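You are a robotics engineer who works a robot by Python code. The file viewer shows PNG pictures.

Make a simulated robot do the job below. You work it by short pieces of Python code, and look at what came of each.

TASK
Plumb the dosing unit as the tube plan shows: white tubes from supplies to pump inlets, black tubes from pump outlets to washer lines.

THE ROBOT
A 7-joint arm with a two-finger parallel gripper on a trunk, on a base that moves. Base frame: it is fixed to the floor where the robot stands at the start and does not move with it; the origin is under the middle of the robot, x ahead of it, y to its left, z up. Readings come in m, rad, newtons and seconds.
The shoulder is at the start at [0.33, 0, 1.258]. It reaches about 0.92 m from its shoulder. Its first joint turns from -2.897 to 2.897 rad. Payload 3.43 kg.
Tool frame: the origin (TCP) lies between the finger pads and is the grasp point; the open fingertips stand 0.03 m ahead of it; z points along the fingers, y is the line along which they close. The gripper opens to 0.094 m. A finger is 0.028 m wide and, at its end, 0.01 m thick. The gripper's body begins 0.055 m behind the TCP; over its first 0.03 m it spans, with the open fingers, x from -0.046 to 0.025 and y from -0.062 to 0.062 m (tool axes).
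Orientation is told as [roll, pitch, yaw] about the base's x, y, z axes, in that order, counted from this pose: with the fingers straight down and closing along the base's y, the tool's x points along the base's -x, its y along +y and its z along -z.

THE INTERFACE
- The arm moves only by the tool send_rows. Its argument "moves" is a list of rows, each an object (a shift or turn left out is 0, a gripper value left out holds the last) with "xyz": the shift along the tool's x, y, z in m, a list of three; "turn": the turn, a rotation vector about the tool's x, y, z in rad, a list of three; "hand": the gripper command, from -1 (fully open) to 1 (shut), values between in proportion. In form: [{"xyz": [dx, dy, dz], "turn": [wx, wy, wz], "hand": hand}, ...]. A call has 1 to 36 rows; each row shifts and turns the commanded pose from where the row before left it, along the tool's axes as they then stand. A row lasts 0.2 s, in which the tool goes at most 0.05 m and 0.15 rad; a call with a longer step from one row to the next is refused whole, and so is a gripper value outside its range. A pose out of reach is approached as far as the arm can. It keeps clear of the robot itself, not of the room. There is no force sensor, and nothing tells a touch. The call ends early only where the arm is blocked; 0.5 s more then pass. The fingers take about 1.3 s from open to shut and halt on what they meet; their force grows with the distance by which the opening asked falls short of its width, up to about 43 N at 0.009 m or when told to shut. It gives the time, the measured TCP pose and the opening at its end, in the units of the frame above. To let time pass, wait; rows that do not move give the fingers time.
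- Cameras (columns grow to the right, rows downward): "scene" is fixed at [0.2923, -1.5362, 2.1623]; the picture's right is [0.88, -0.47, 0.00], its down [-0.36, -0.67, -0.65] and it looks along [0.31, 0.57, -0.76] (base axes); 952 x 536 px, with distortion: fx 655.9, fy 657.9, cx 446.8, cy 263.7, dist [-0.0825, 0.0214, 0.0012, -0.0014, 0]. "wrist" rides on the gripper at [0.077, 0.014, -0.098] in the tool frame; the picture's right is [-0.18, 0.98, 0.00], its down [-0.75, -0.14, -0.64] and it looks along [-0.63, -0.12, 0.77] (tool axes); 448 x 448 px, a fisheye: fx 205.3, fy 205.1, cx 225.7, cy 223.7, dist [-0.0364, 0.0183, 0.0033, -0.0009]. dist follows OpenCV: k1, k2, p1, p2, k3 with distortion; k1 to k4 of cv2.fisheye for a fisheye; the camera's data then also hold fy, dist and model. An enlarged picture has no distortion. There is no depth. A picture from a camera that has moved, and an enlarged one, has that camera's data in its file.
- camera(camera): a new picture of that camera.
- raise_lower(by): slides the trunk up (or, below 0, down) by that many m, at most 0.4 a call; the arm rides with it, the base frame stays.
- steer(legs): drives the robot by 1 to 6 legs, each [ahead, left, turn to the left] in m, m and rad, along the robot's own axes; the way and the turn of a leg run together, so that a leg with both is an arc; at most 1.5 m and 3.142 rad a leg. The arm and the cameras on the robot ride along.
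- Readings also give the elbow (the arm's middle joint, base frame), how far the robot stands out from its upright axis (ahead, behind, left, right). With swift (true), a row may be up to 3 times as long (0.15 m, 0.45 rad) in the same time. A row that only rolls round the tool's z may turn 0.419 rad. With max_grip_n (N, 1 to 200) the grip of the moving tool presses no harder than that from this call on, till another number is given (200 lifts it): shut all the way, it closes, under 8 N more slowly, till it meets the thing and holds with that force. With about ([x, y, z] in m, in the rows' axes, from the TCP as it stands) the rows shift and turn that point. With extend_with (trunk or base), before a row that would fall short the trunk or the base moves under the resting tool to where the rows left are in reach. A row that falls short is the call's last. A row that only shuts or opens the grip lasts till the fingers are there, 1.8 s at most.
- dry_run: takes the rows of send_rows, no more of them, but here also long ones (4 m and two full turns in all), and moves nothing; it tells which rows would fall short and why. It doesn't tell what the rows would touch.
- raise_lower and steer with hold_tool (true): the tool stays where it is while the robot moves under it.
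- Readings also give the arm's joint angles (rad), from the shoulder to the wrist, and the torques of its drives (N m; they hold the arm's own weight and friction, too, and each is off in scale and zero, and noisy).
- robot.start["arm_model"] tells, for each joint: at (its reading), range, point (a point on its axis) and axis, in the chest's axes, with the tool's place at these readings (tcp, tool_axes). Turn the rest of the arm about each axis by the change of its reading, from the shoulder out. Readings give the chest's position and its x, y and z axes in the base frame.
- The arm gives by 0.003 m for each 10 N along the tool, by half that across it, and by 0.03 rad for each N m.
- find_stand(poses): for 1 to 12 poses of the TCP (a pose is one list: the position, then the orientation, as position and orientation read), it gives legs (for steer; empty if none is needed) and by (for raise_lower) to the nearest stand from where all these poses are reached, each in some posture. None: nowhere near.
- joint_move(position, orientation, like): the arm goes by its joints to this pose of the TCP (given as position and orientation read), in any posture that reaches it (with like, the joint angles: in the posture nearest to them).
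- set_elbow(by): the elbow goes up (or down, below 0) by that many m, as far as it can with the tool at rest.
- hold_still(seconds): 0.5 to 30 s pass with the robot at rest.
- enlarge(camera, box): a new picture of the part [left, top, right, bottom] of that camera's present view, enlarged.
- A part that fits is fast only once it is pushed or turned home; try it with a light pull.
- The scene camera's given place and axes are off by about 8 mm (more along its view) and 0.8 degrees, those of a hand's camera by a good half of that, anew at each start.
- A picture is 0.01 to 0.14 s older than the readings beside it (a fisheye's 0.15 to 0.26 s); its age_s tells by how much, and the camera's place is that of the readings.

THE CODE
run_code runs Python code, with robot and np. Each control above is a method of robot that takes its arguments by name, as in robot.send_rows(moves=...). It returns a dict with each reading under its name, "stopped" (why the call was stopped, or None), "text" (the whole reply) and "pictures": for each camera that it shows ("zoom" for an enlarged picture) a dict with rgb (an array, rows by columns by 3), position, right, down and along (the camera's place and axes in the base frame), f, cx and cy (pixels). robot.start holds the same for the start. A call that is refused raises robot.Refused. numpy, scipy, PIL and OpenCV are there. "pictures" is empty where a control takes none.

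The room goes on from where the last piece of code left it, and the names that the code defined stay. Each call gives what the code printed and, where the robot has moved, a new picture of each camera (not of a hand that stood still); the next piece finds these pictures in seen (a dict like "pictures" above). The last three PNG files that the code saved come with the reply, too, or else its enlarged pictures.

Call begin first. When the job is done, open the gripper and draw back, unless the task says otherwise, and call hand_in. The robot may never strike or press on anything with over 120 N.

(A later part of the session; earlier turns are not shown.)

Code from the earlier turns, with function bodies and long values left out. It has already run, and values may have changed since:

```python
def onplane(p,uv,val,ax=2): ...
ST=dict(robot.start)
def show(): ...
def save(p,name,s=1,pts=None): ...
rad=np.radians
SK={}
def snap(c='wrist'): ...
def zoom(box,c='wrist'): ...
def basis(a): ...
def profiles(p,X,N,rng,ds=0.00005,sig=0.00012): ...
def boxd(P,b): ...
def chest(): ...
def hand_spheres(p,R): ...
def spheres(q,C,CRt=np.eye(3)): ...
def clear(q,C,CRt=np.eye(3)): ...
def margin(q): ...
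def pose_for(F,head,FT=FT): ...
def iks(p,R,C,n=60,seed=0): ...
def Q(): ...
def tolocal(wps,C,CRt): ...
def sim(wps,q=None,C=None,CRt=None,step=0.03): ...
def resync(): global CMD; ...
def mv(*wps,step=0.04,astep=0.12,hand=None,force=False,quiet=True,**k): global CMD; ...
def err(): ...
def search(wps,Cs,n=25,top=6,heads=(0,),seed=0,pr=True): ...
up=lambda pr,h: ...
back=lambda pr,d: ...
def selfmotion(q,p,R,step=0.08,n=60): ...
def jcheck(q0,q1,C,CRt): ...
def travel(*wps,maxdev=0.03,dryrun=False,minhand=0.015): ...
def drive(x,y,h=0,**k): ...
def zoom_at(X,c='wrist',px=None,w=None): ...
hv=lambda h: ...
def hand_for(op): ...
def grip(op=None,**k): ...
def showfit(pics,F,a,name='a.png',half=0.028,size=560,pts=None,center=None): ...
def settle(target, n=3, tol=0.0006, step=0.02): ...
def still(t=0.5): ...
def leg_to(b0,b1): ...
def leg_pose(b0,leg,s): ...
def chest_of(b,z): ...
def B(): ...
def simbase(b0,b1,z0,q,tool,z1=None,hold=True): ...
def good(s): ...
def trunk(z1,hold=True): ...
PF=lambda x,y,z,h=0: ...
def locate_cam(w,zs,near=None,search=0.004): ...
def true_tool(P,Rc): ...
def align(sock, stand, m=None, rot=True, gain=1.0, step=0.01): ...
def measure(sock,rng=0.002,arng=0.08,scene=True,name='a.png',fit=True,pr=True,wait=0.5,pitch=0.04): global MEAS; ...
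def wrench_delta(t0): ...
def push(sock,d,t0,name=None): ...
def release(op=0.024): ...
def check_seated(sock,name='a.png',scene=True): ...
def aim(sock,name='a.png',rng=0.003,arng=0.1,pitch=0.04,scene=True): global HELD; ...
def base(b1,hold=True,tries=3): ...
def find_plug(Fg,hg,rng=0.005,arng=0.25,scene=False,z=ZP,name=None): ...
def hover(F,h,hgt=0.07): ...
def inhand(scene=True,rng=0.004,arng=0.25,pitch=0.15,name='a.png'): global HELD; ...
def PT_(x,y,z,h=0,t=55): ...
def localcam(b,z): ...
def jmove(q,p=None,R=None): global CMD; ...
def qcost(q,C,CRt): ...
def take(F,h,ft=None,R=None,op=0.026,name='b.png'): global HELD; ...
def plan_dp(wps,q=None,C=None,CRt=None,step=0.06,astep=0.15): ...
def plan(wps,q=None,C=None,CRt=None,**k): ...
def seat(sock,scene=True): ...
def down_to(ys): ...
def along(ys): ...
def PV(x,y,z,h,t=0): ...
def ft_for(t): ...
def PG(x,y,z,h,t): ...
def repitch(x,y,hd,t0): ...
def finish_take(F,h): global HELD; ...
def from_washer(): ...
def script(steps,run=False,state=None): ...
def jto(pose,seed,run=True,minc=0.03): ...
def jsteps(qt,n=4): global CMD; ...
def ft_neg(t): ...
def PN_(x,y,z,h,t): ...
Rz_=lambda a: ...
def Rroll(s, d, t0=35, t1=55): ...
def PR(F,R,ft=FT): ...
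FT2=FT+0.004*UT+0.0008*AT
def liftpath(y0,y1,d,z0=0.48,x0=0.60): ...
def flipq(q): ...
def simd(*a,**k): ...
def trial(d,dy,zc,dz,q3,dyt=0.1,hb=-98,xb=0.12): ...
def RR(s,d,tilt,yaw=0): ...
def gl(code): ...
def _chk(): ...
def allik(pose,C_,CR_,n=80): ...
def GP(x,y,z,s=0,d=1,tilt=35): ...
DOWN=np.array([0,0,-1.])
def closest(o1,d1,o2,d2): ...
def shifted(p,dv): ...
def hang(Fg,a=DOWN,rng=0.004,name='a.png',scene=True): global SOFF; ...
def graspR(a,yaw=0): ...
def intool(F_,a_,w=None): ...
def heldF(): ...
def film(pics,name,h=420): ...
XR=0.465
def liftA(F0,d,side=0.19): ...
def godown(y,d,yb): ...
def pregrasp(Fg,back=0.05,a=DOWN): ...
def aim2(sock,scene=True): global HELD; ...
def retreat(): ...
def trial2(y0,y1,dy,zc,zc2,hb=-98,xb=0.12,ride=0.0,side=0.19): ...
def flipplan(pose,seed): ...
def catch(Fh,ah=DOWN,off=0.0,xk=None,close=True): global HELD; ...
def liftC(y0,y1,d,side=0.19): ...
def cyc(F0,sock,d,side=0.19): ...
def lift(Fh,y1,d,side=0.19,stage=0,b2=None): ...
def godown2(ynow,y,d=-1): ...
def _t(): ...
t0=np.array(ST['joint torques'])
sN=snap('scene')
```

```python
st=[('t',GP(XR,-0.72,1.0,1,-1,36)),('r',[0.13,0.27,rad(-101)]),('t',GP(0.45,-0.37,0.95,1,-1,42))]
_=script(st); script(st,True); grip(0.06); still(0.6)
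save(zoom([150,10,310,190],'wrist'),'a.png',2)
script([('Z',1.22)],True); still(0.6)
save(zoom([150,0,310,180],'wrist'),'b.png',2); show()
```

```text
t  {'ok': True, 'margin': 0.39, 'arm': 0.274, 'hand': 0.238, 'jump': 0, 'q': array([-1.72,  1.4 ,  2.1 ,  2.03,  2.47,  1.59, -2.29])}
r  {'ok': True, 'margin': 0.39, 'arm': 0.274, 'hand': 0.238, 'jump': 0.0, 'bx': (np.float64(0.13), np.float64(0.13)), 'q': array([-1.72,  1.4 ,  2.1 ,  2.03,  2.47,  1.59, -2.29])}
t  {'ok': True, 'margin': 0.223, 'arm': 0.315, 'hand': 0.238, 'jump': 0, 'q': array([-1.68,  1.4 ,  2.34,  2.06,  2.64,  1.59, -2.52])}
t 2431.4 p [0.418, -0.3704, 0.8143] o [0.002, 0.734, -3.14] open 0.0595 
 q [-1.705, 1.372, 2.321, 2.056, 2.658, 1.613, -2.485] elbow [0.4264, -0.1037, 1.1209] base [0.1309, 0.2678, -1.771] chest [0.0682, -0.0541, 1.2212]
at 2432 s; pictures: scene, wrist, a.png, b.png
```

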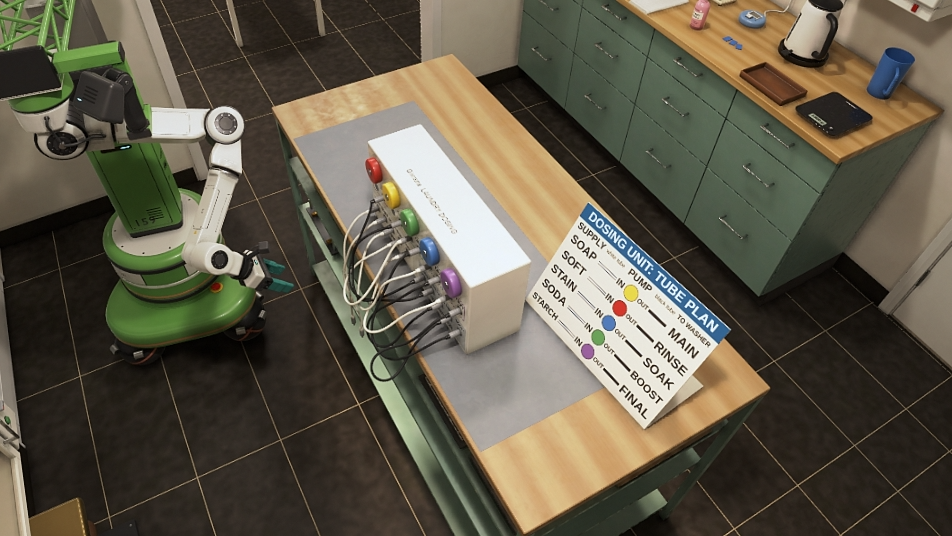

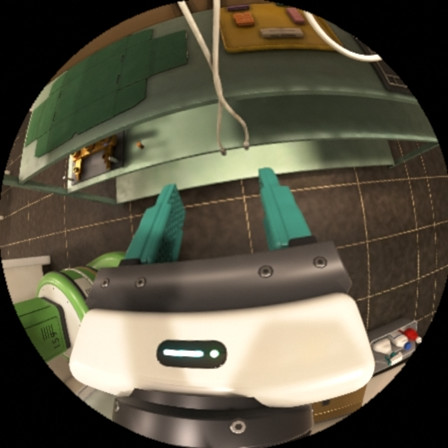

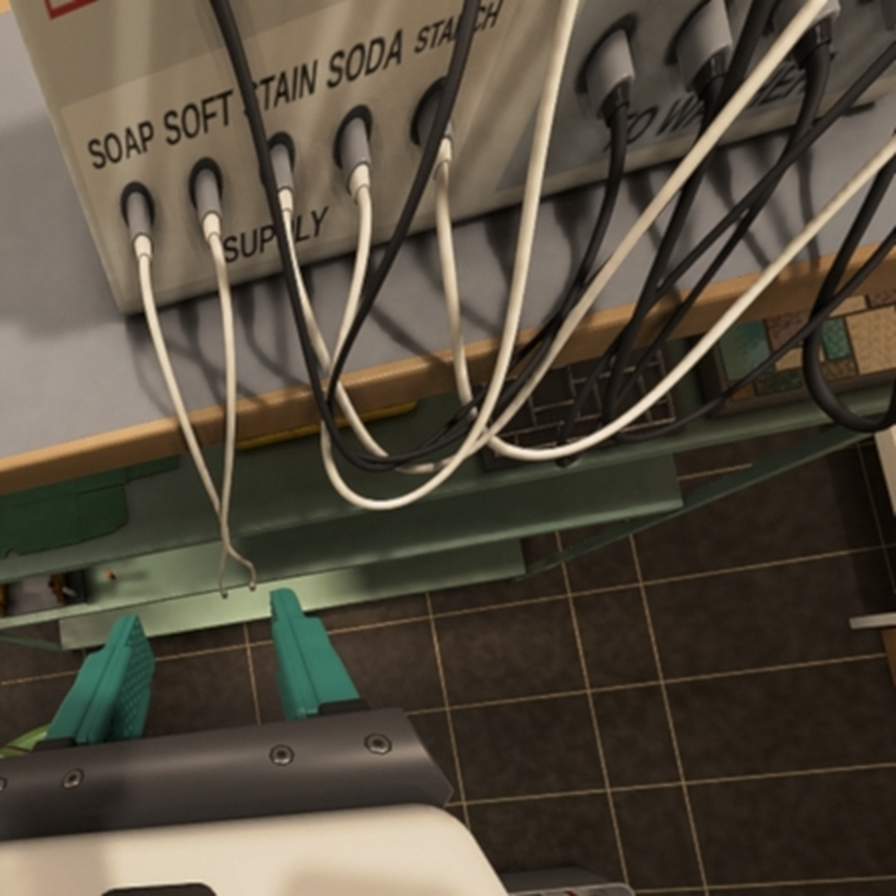

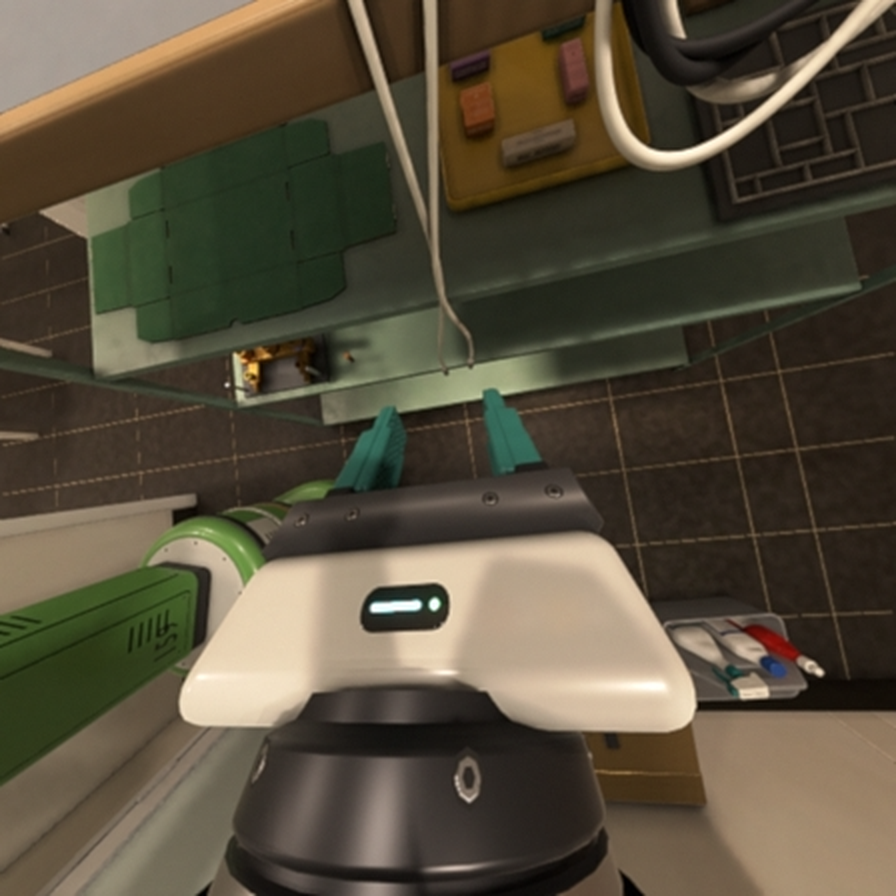

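```python
save(zoom([175,50,265,160],'wrist'),'a.png',2)
save(zoom([335,215,385,345],'scene'),'b.png',2)
```

```text
at 2437 s; pictures: a.png, b.png
```

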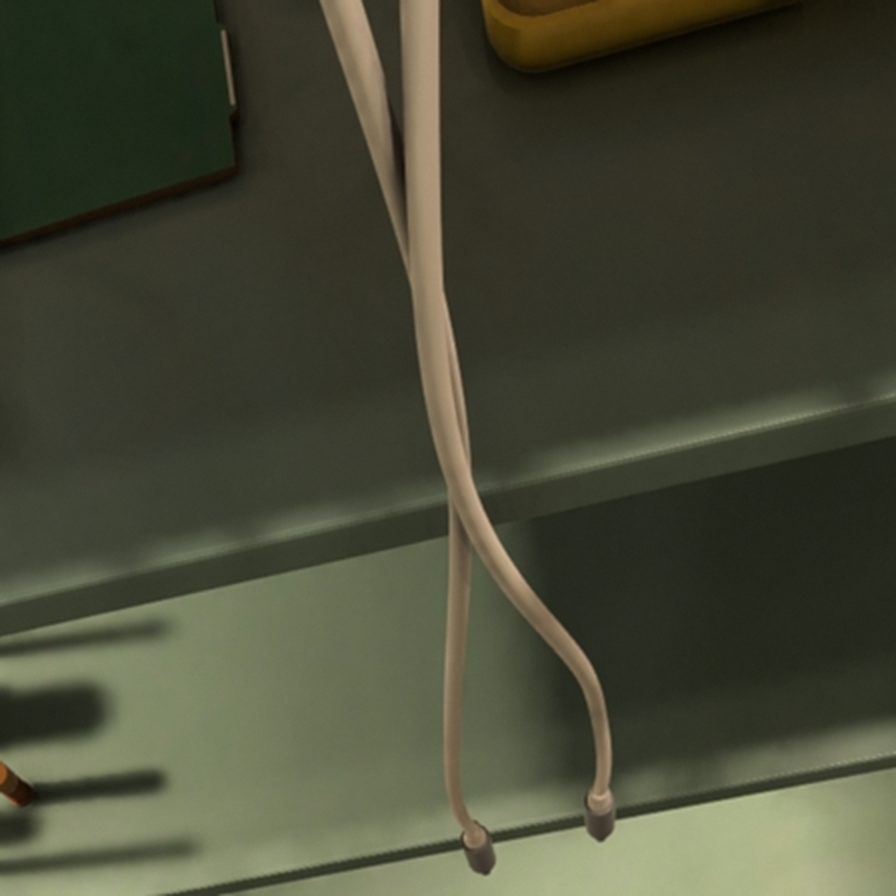

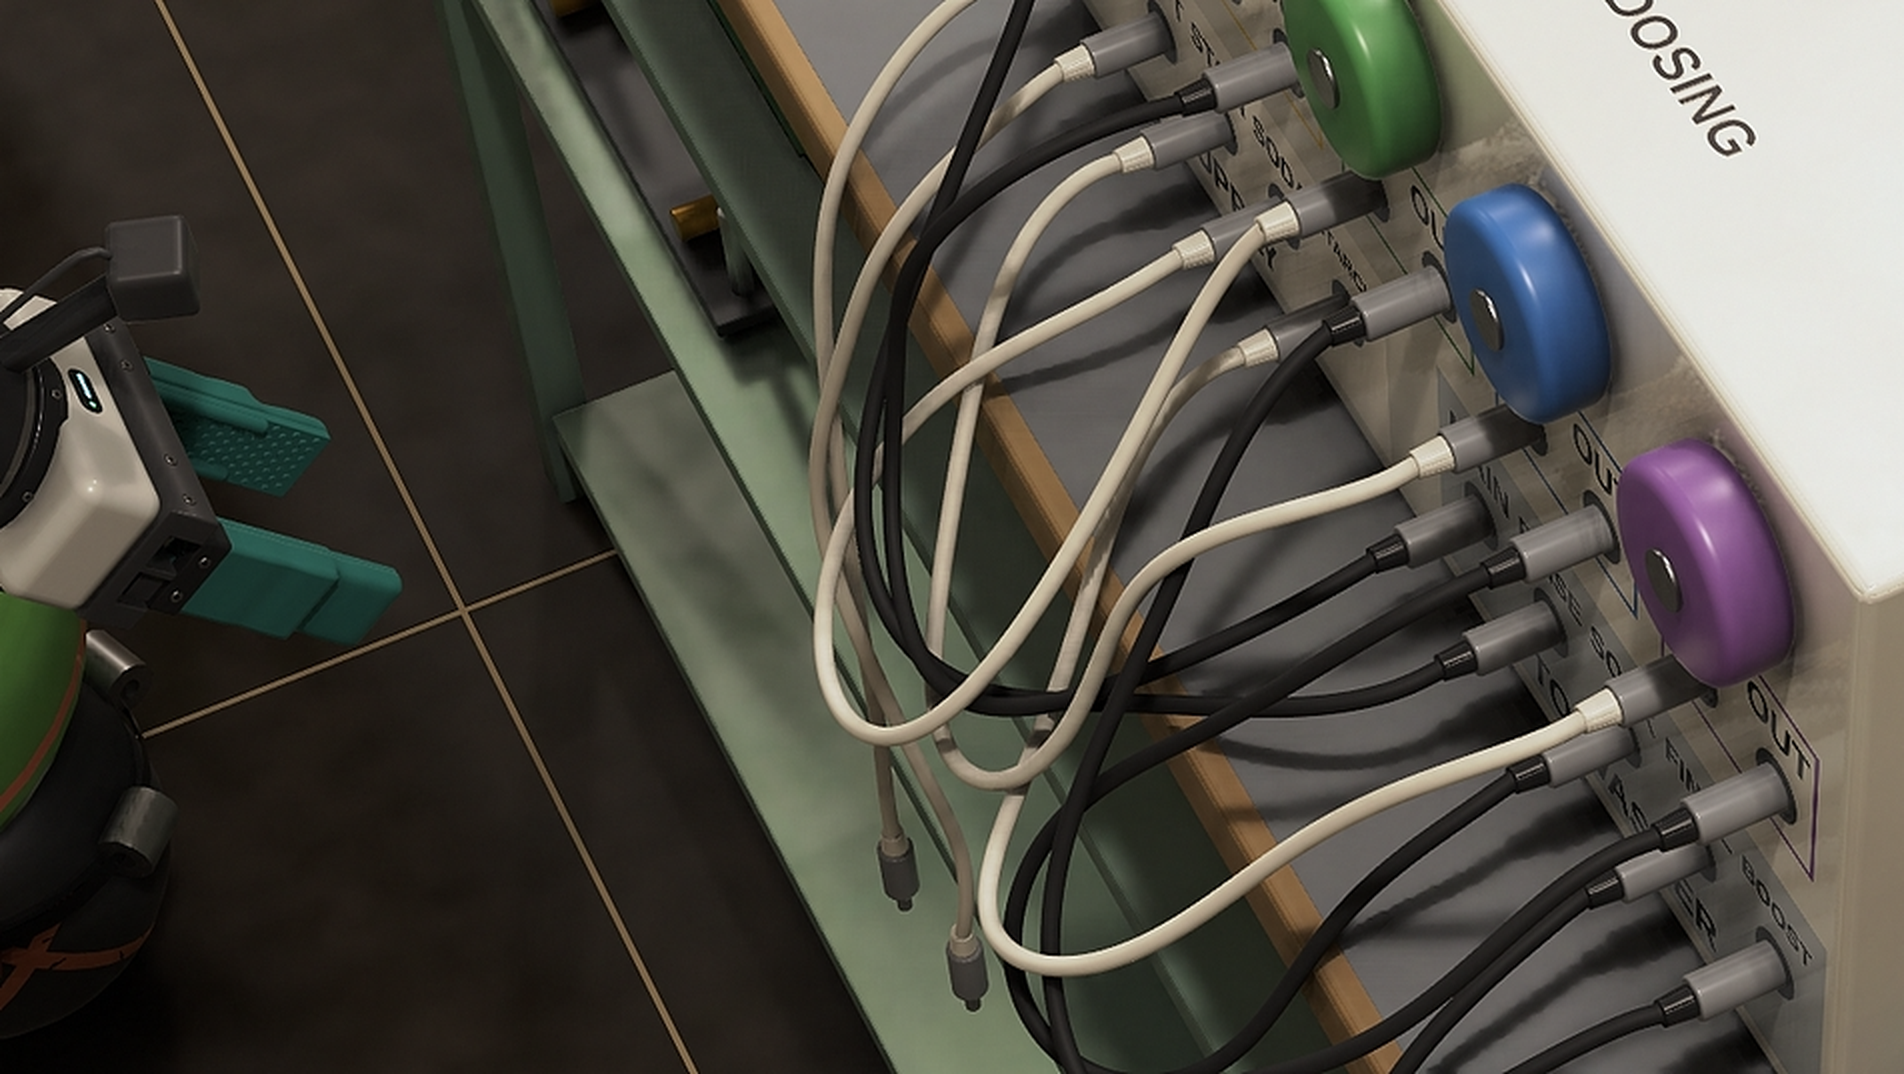

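```python
grip(0.027)
qf=flipplan(GP(0.45,-0.39,0.74,0,1,28),[-1.75,1.25,1.85,1.7,-0.72,-1.42,-1.8])
```

```text
[-1.77  1.22  1.86  1.64 -0.7  -1.43 -1.84] 5.055174311486715e-06
0.0 [ 0.418 -0.371  0.815] [ 0.67 -0.   -0.74] [0.264 0.209]
0.12 [ 0.35  -0.372  0.75 ] [ 0.19  0.04 -0.98] [0.259 0.182]
0.25 [ 0.273 -0.403  0.74 ] [-0.31 -0.1  -0.95] [0.238 0.208]
0.38 [ 0.232 -0.465  0.775] [-0.57 -0.42 -0.7 ] [0.221 0.243]
0.5 [ 0.256 -0.531  0.822] [-0.48 -0.77 -0.43] [0.215 0.256]
0.62 [ 0.332 -0.566  0.846] [-0.09 -0.95 -0.3 ] [0.218 0.216]
0.75 [ 0.415 -0.546  0.834] [ 0.35 -0.85 -0.4 ] [0.22  0.165]
0.88 [ 0.456 -0.478  0.799] [ 0.58 -0.48 -0.66] [0.219 0.154]
1.0 [ 0.435 -0.39   0.78 ] [ 0.47 -0.   -0.88] [0.212 0.171]
at 2442 s; pictures: scene, wrist
```

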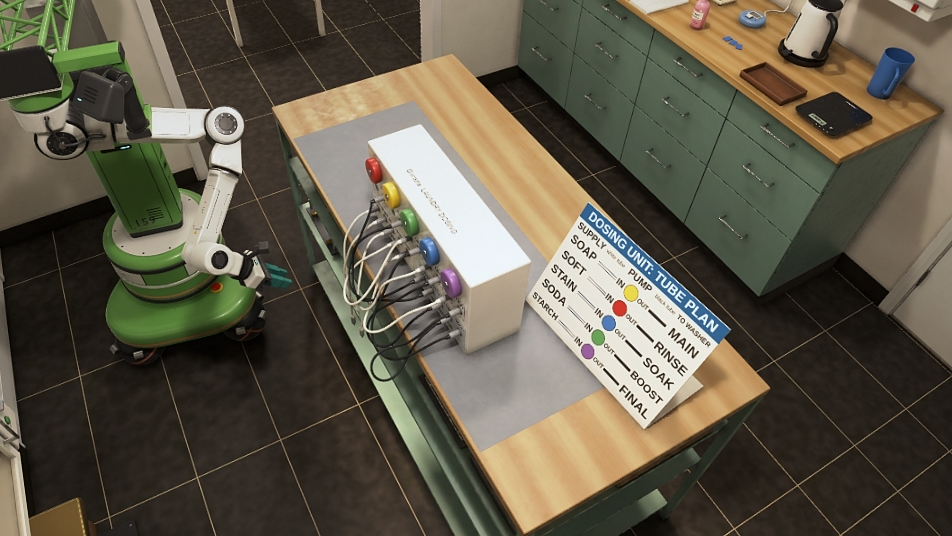

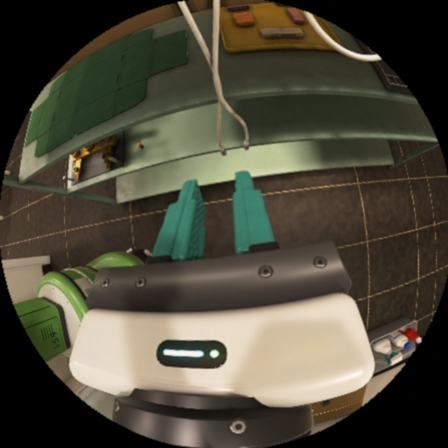

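```python
jsteps(qf,5); resync()
Fg=np.array([0.617,-0.4165,0.458])
st=[('Z',1.05),('t',GP(0.52,Fg[1],0.53))]
_=script(st+cyc(Fg,'red_in',1,0.18))
script(st,True); pregrasp(Fg); still(1)
Fh,ah,_=hang(Fg,rng=0.006); show()
```

```text
clear [0.2124 0.1535] 0.2291154652850727
[-1.72  1.34  2.23  1.97  1.99  1.   -2.36] [-1.72  1.34  2.22  1.98  2.    1.01 -2.36]
[-1.73  1.31  2.14  1.89  1.31  0.39 -2.23] [-1.7   1.35  2.16  1.89  1.26  0.35 -2.2 ]
[-1.74  1.28  2.05  1.81  0.64 -0.21 -2.1 ] [-1.76  1.26  2.01  1.78  0.52 -0.17 -1.96]
[-1.75  1.25  1.95  1.72 -0.03 -0.82 -1.97] [-1.76  1.24  1.94  1.72 -0.04 -0.82 -1.95]
[-1.77  1.22  1.86  1.64 -0.7  -1.43 -1.84] [-1.76  1.22  1.86  1.64 -0.7  -1.43 -1.84]
Z  {'ok': True, 'margin': 0.576, 'arm': 0.157, 'hand': 0.175, 'jump': 0.0, 'bx': (np.float64(0.13), np.float64(0.13)), 'q': array([-1.76,  1.22,  1.86,  1.64, -0.7 , -1.43, -1.84])}
t  {'ok': True, 'margin': 0.622, 'arm': 0.136, 'hand': 0.115, 'jump': 0, 'q': array([-1.73,  1.04,  1.7 ,  1.37, -0.44, -1.36, -1.64])}
m  {'ok': np.True_, 'margin': 0.646, 'arm': 0.04, 'hand': 0.018, 'jump': 0.17, 'q': array([-1.54,  0.99,  1.56,  0.74, -0.48, -0.94, -1.4 ])}
t  {'ok': True, 'margin': 0.519, 'arm': 0.04, 'hand': 0.018, 'jump': 0, 'q': array([-2.22,  1.35,  1.93,  2.05, -0.71, -1.44, -0.19])}
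Z  {'ok': True, 'margin': 0.519, 'arm': 0.168, 'hand': 0.148, 'jump': 0.0, 'bx': (np.float64(0.13), np.float64(0.13)), 'q': array([-2.22,  1.35,  1.93,  2.05, -0.71, -1.44, -0.19])}
t  {'ok': True, 'margin': 0.431, 'arm': 0.26, 'hand': 0.198, 'jump': 0, 'q': array([-2.23,  1.36,  1.89,  2.13, -0.65, -1.54,  0.57])}
t  {'ok': True, 'margin': 0.349, 'arm': 0.281, 'hand': 0.225, 'jump': 0, 'q': array([-2.14,  1.45,  1.77,  2.18, -0.71, -1.66,  1.31])}
t  {'ok': True, 'margin': 0.311, 'arm': 0.229, 'hand': 0.167, 'jump': 0, 'q': array([-1.93,  1.38,  1.62,  1.83, -0.42, -1.66,  1.51])}
m  {'ok': np.True_, 'margin': 0.349, 'arm': 0.1, 'hand': 0.041, 'jump': 0.1, 'q': array([-1.89,  1.35,  1.6 ,  1.38, -0.4 , -1.29,  1.68])}
wrist only [ 0.6067 -0.4125  0.4603] 0.51 scene sc 0.51 gap mm [-0.4 -0.7 -0.5] -> F [ 0.6115 -0.4127  0.4609] a [ 0.013  0.004 -1.   ] 0.47
t 2465.2 p [0.5686, -0.418, 0.5379] o [0.001, -0.611, -0.002] open 0.0267 
 q [-1.641, 1.059, 1.676, 1.056, -0.506, -1.138, -1.525] elbow [0.3809, -0.1285, 0.8639] base [0.1309, 0.2678, -1.771] chest [0.0669, -0.0545, 1.0477]
at 2468 s; pictures: scene, wrist, a.png
```

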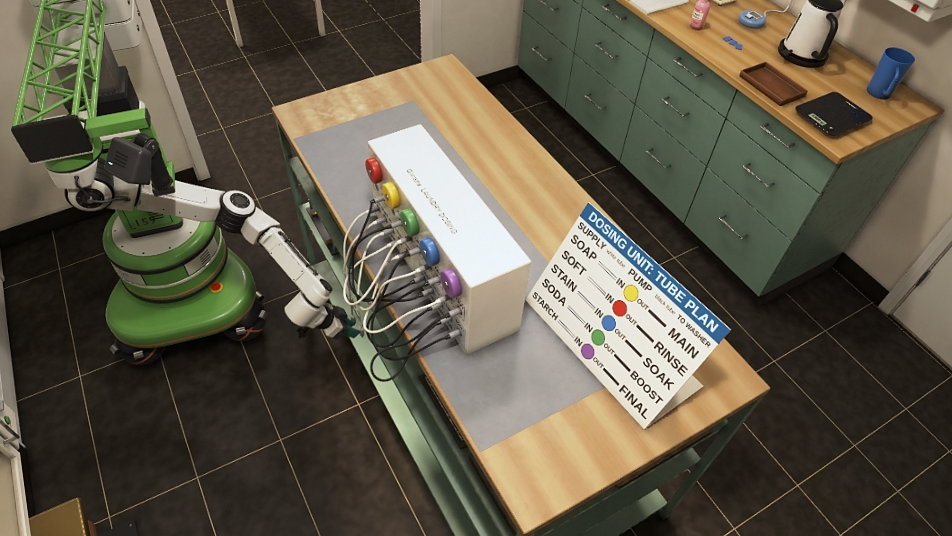

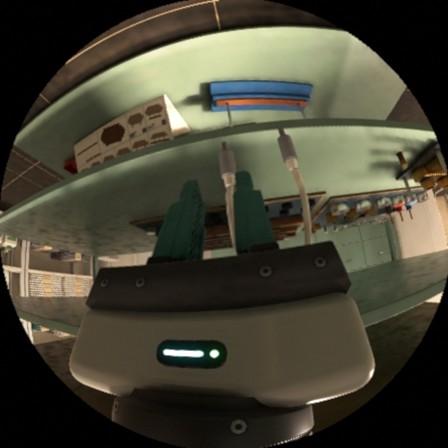

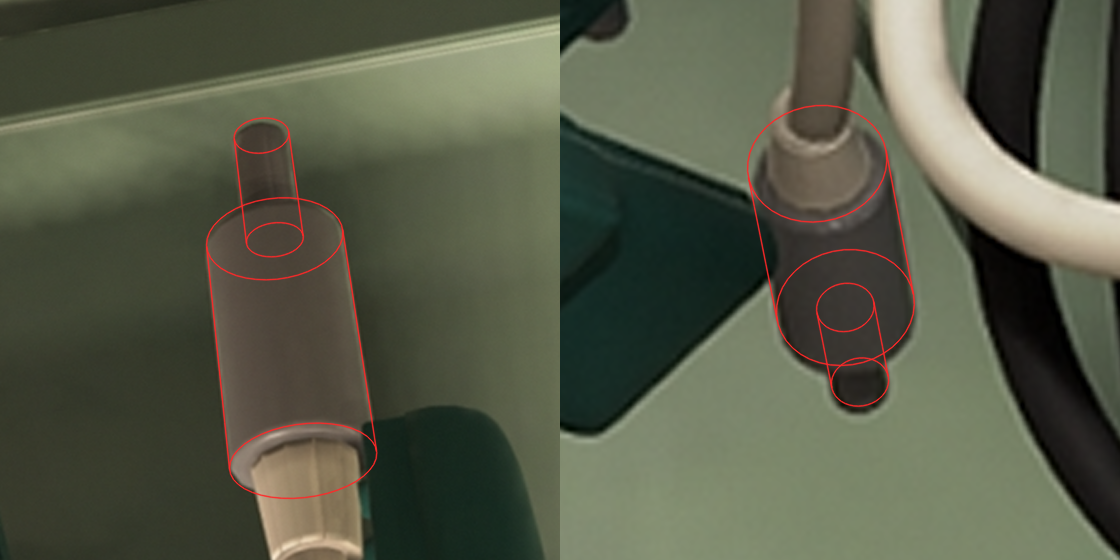

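```python
pregrasp(Fh); 
for i in range(2):
    still(0.7); Fh,ah,_=hang(Fh,rng=0.003)
```

```text
wrist only [ 0.6109 -0.4115  0.4612] 0.62 scene sc 0.57 gap mm [0.5 0.8 0.6] -> F [ 0.6121 -0.4116  0.4603] a [ 0.001  0.005 -1.   ] 0.59
wrist only [ 0.6095 -0.4113  0.4627] 0.6 scene sc 0.58 gap mm [0.7 1.2 0.9] -> F [ 0.6123 -0.4116  0.4608] a [-0.002  0.009 -1.   ] 0.58
at 2482 s; pictures: scene, wrist, a.png
```

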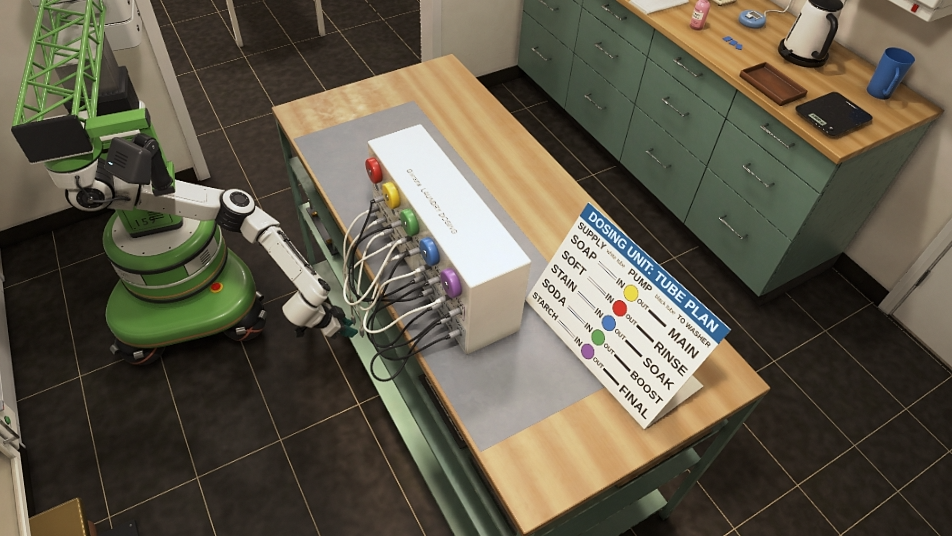

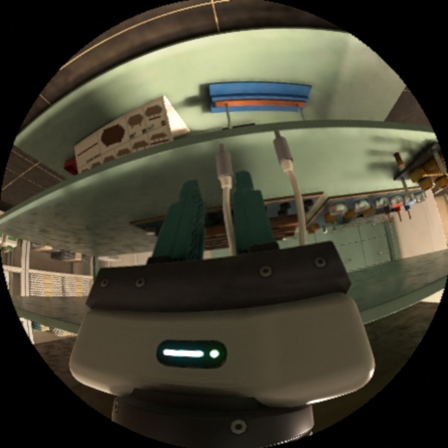

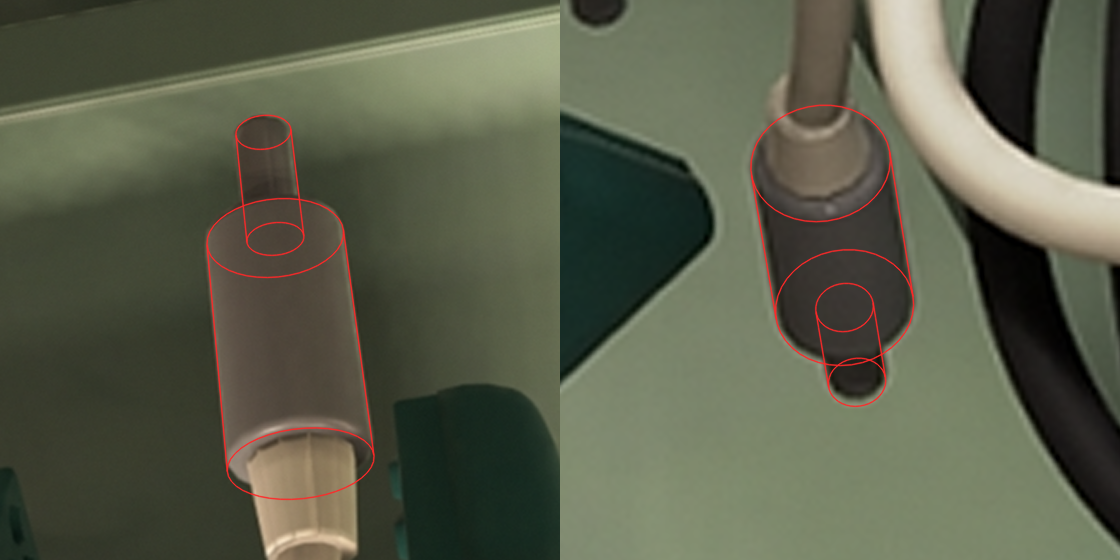

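```python
catch(Fh)
y1=SK['red_in'][1]
lift(Fh,y1,1,0.18); show()
```

```text
in tool [ 5.8  0.7 42.9] [0.583 0.006 0.812] 0.6 world [ 0.6123 -0.4118  0.46  ]
opening 0.0124
t 2518.1 p [0.5629, -0.3634, 1.0509] o [-0.003, 0.957, 3.143] open 0.0124 
 q [-1.915, 1.377, 1.627, 1.827, -0.417, -1.667, 1.499] elbow [0.4332, -0.0395, 1.2298] base [0.1309, 0.2678, -1.771] chest [0.0688, -0.0554, 1.3032]
at 2518 s; pictures: scene, wrist, b.png, a.png
```

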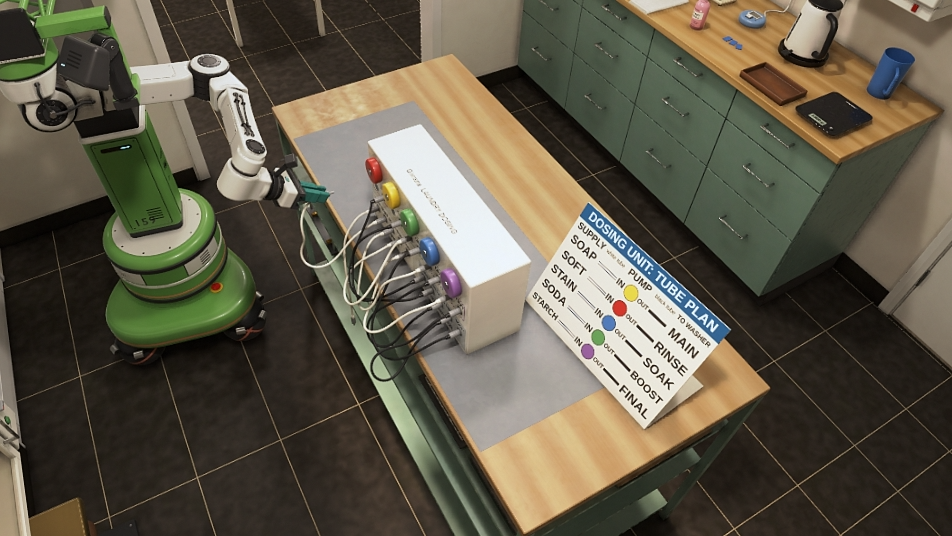

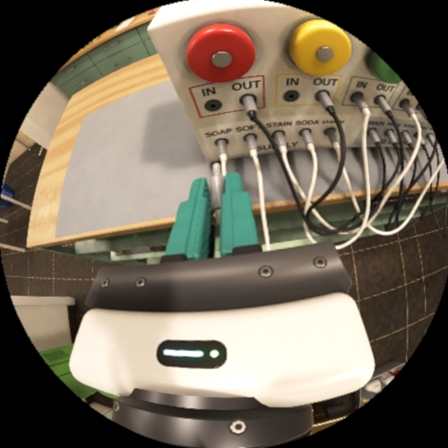

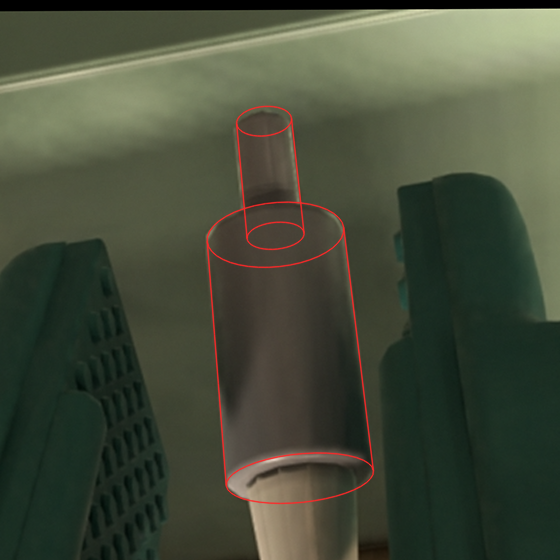

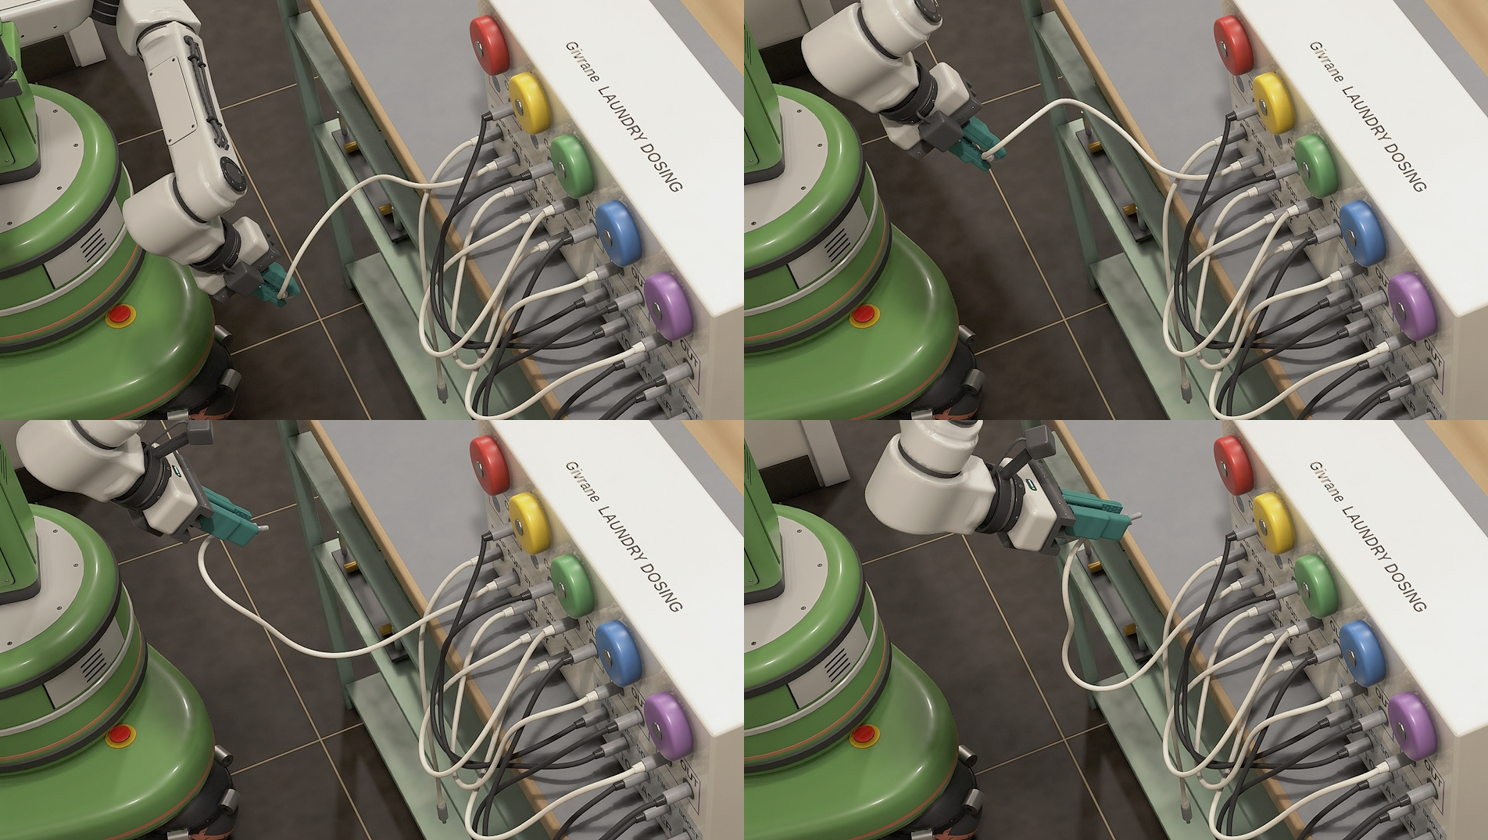

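```python
aim2('red_in')
```

```text
rings 6 0.42 corr [-1.1 -1.   1.2] | tip-sock [-30.86  -1.6    1.21] axis [ 1.     0.015 -0.02 ] sc 0.46 | held [ 6.3 -0.  41. ] [ 0.56  -0.011  0.829]
rings 6 0.36 corr [-0.9 -0.9  1.7] | tip-sock [-18.82  -0.69  -0.32] axis [ 1.    -0.005  0.01 ] sc 0.46 | held [ 6.4 -0.1 40.9] [ 0.569 -0.009  0.822]
rings 6 0.44 corr [-0.2 -0.4  0.5] | tip-sock [-11.61   1.09  -0.39] axis [ 1.    -0.004  0.008] sc 0.49 | held [ 6.2 -0.1 41.2] [ 0.571 -0.01   0.821]
rings 5 0.46 corr [-1.1 -0.6 -0.6] | tip-sock [-5.68 -0.08  0.65] axis [1.    0.005 0.009] sc 0.52 | held [ 6.2 -0.1 41.4] [ 0.578 -0.011  0.816]
HELD [ 6.3 -0.1 41.1] [ 0.57  -0.01   0.822] corner behind front mm 3.5
at 2525 s; pictures: scene, wrist, a.png
```

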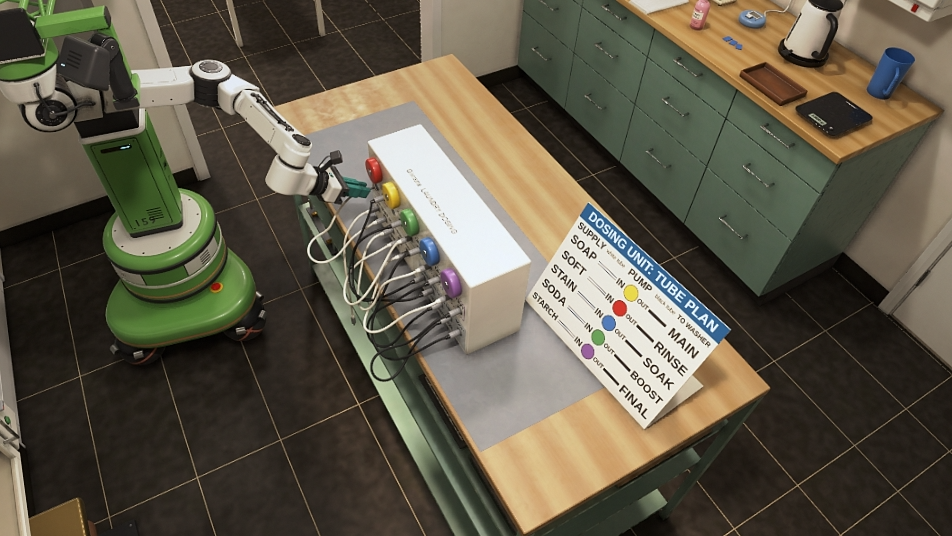

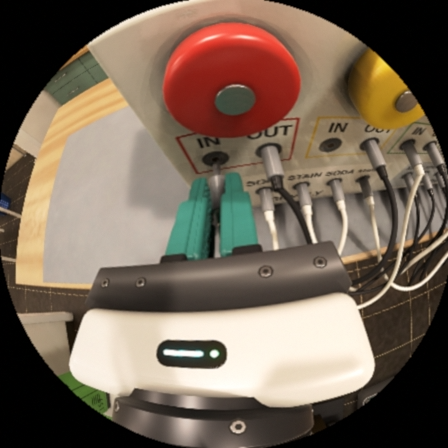

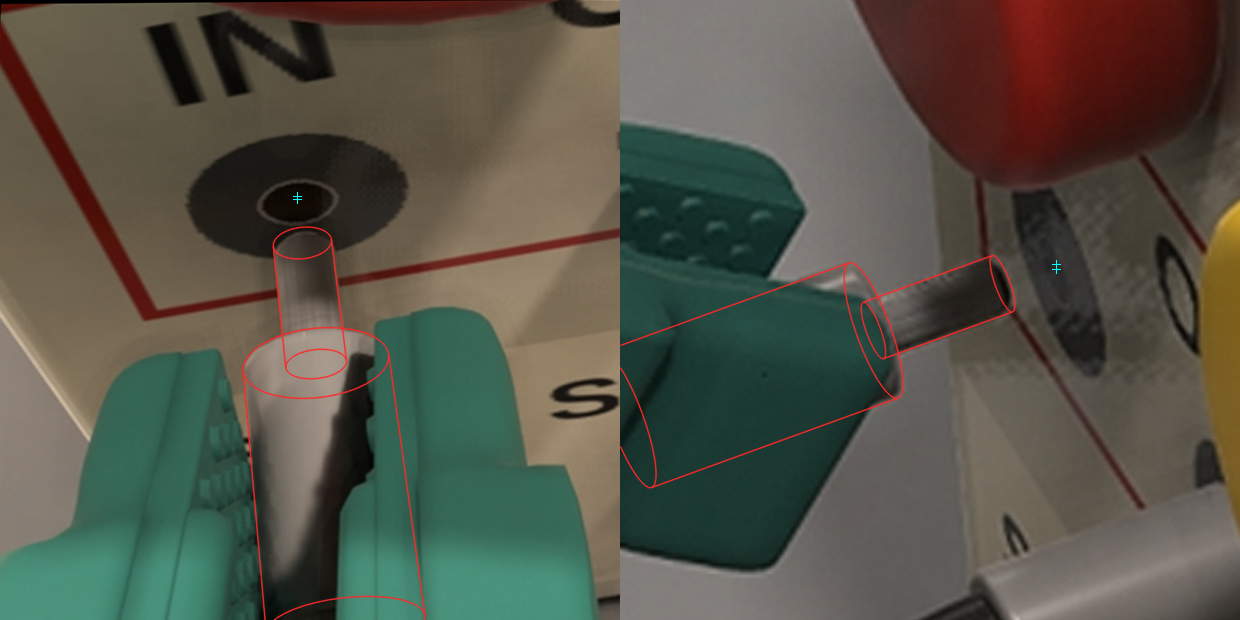

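```python
seat('red_in'); retreat()
travel(GP(0.44,-0.37,0.99,1,1,34)); still(0.5); show()
save(zoom([290,180,430,330],'scene'),'a.png',1)
qf=flipplan(GP(0.44,-0.355,0.85,0,1,28),[-1.8,1.2,2.15,1.9,2.58,1.45,1.0])
```

```text
aimed [-2.16 -0.13 -0.03] [ 1.    -0.004 -0.012] 0
0.8/-1N 1.4/1N 3.3/2N 6.7/5N 8.7/10N 9.2/11N 9.9/15N 13.9/12N 13.9/16N 13.9/20N 13.8/6N 13.8/-1N
depth 13.9, after pull 13.8 OK side [ 0.3 -0.3]
red_in rings 5 body front - socket, mm [ 0.18 -0.04  0.12] axis [ 1.    -0.007 -0.002] 0.57
t 2547.7 p [0.4108, -0.3686, 1.0221] o [0.003, 0.597, 3.141] open 0.0238 
 q [-1.801, 1.489, 1.716, 1.99, -0.888, -1.705, 1.183] elbow [0.4354, -0.0786, 1.2604] base [0.1309, 0.2678, -1.771] chest [0.0679, -0.0536, 1.298]
[-1.9   1.25  2.13  2.07  2.56  1.54  0.96] 1.3756238925743958e-09
0.0 [ 0.411 -0.37   1.022] [ 0.56 -0.   -0.83] [0.303 0.259]
0.12 [ 0.439 -0.463  1.024] [ 0.63 -0.48 -0.61] [0.299 0.254]
0.25 [ 0.419 -0.535  1.051] [ 0.45 -0.84 -0.3 ] [0.299 0.247]
0.38 [ 0.355 -0.565  1.064] [ 0.06 -0.99 -0.12] [0.297 0.276]
0.5 [ 0.283 -0.55   1.035] [-0.36 -0.92 -0.18] [0.281 0.294]
0.62 [ 0.247 -0.502  0.97 ] [-0.57 -0.68 -0.46] [0.271 0.301]
0.75 [ 0.269 -0.443  0.899] [-0.45 -0.39 -0.8 ] [0.272 0.28 ]
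0.88 [ 0.342 -0.392  0.865] [-0.04 -0.15 -0.99] [0.273 0.237]
1.0 [ 0.425 -0.355  0.89 ] [ 0.47 -0.   -0.88] [0.28  0.207]
at 2548 s; pictures: scene, wrist, b.png, a.png
```

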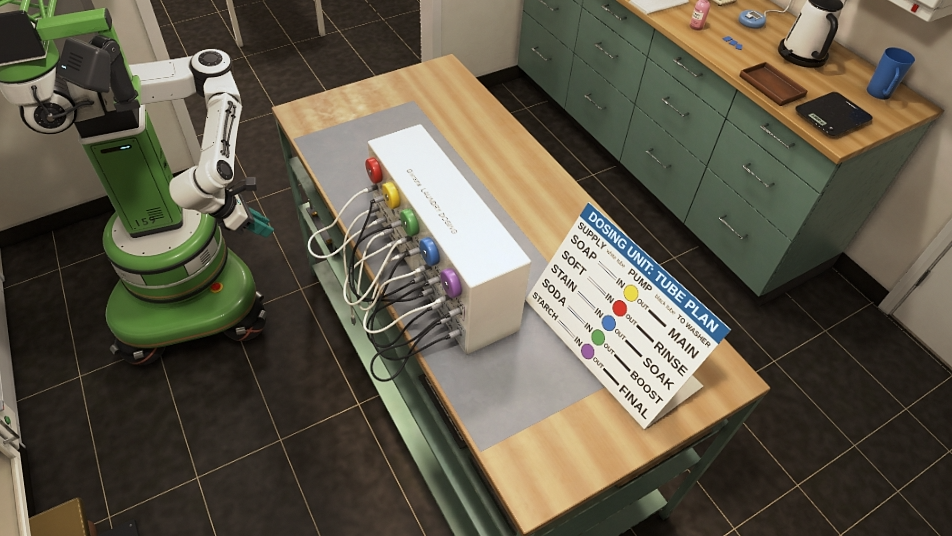

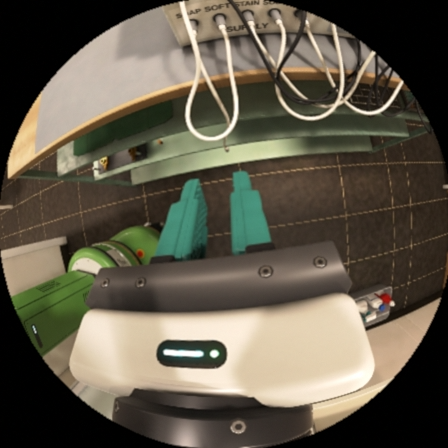

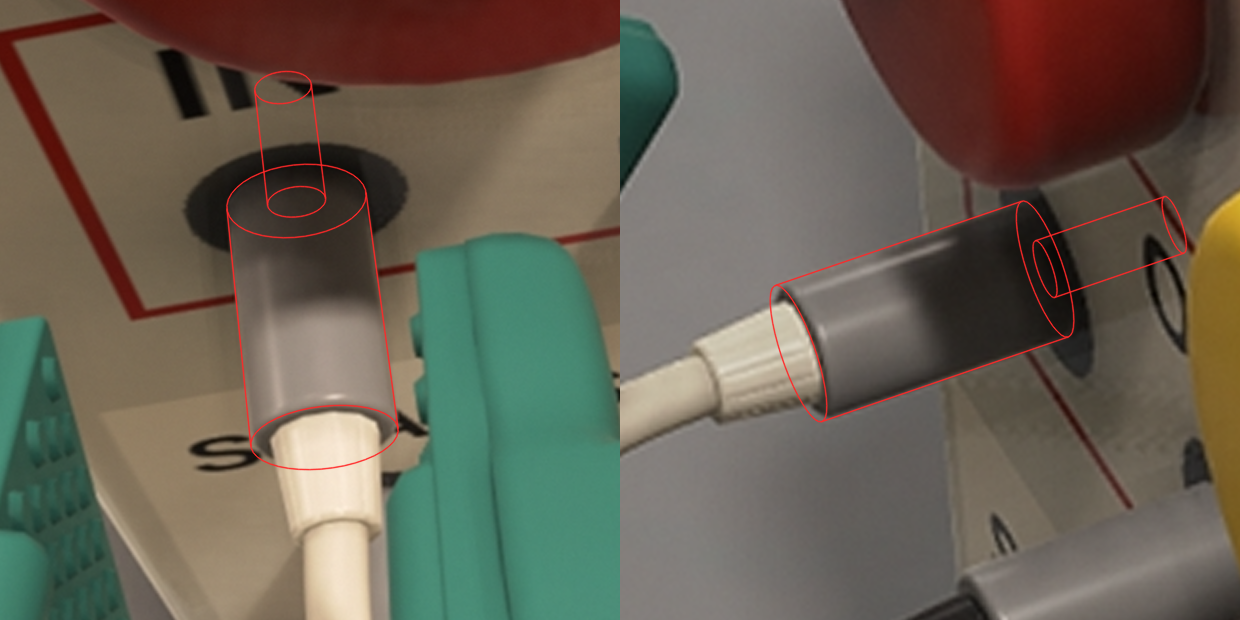

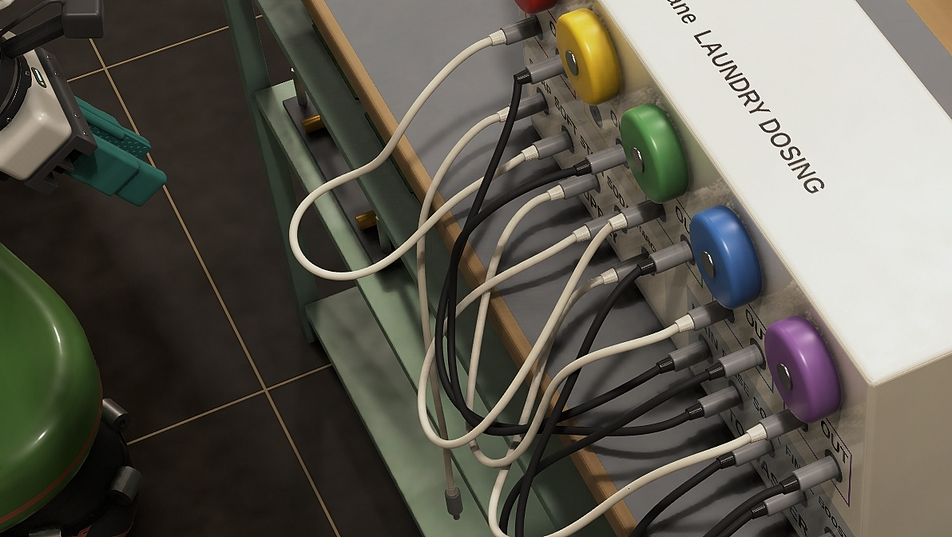

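```python
jsteps(qf,5); resync()
Fg=np.array([0.608,-0.354,0.455])
st=[('Z',1.05),('t',GP(0.52,Fg[1],0.53))]
_=script(st+cyc(Fg,'yellow_in',-1,0.17))
script(st,True); grip(0.027)
Pg=PR(Fg,graspR(DOWN),FT2); travel((Pg[0]-0.05*Pg[1][:,2],Pg[1])); still(1.5); show()
Fh,ah,_=hang(Fg,rng=0.007)
```

```text
clear [0.2703 0.207 ] 0.2443749405892076
[-1.82  1.44  1.8   2.01 -0.2  -1.06  1.14] [-1.82  1.43  1.8   2.   -0.18 -1.05  1.15]
[-1.84  1.39  1.88  2.02  0.49 -0.41  1.09] [-1.85  1.38  1.88  2.02  0.49 -0.4   1.11]
[-1.86  1.35  1.97  2.04  1.18  0.24  1.05] [-1.86  1.35  1.97  2.03  1.15  0.23  1.07]
[-1.88  1.3   2.05  2.05  1.87  0.89  1.  ] [-1.87  1.31  2.07  2.04  1.87  0.87  1.  ]
[-1.9   1.25  2.13  2.07  2.56  1.54  0.96] [-1.88  1.29  2.17  2.07  2.54  1.5   0.91]
Z  {'ok': True, 'margin': 0.319, 'arm': 0.153, 'hand': 0.186, 'jump': 0.0, 'bx': (np.float64(0.13), np.float64(0.13)), 'q': array([-1.88,  1.29,  2.17,  2.07,  2.54,  1.5 ,  0.91])}
t  {'ok': True, 'margin': 0.202, 'arm': 0.153, 'hand': 0.115, 'jump': 0, 'q': array([-1.81,  1.29,  2.34,  1.74,  2.66,  1.25,  0.86])}
m  {'ok': np.True_, 'margin': 0.202, 'arm': 0.081, 'hand': 0.027, 'jump': 0.14, 'q': array([-1.7 ,  1.17,  2.36,  1.24,  2.62,  0.92,  0.99])}
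t  {'ok': True, 'margin': 0.183, 'arm': 0.081, 'hand': 0.027, 'jump': 0, 'q': array([-1.48,  1.29,  1.92,  1.6 ,  2.33,  1.47, -0.52])}
Z  {'ok': True, 'margin': 0.536, 'arm': 0.179, 'hand': 0.148, 'jump': 0.0, 'bx': (np.float64(0.13), np.float64(0.13)), 'q': array([-1.48,  1.29,  1.92,  1.6 ,  2.33,  1.47, -0.52])}
t  {'ok': True, 'margin': 0.46, 'arm': 0.286, 'hand': 0.224, 'jump': 0, 'q': array([-1.45,  1.29,  1.97,  1.6 ,  2.4 ,  1.49, -1.37])}
t  {'ok': True, 'margin': 0.376, 'arm': 0.299, 'hand': 0.228, 'jump': 0, 'q': array([-1.45,  1.27,  1.94,  1.6 ,  2.49,  1.56, -2.14])}
t  {'ok': True, 'margin': 0.203, 'arm': 0.228, 'hand': 0.166, 'jump': 0, 'q': array([-1.58,  1.43,  2.18,  1.6 ,  2.66,  1.47, -2.23])}
m  {'ok': np.True_, 'margin': 0.203, 'arm': 0.1, 'hand': 0.041, 'jump': 0.13, 'q': array([-1.5 ,  1.36,  2.21,  1.08,  2.61,  1.08, -2.07])}
t 2565.0 p [0.559, -0.3542, 0.5331] o [-0.002, -0.609, 0.0] open 0.0264 
 q [-1.758, 1.257, 2.347, 1.494, 2.627, 1.072, 0.939] elbow [0.413, -0.0854, 0.909] base [0.1309, 0.2678, -1.771] chest [0.0691, -0.0546, 1.0481]
wrist only [ 0.6133 -0.3547  0.4497] 0.62 scene sc 0.52 gap mm [-0.1 -0.1 -0.1] -> F [ 0.6081 -0.3541  0.4536] a [ 0.005  0.001 -1.   ] 0.53
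at 2565 s; pictures: scene, wrist, a.png
```

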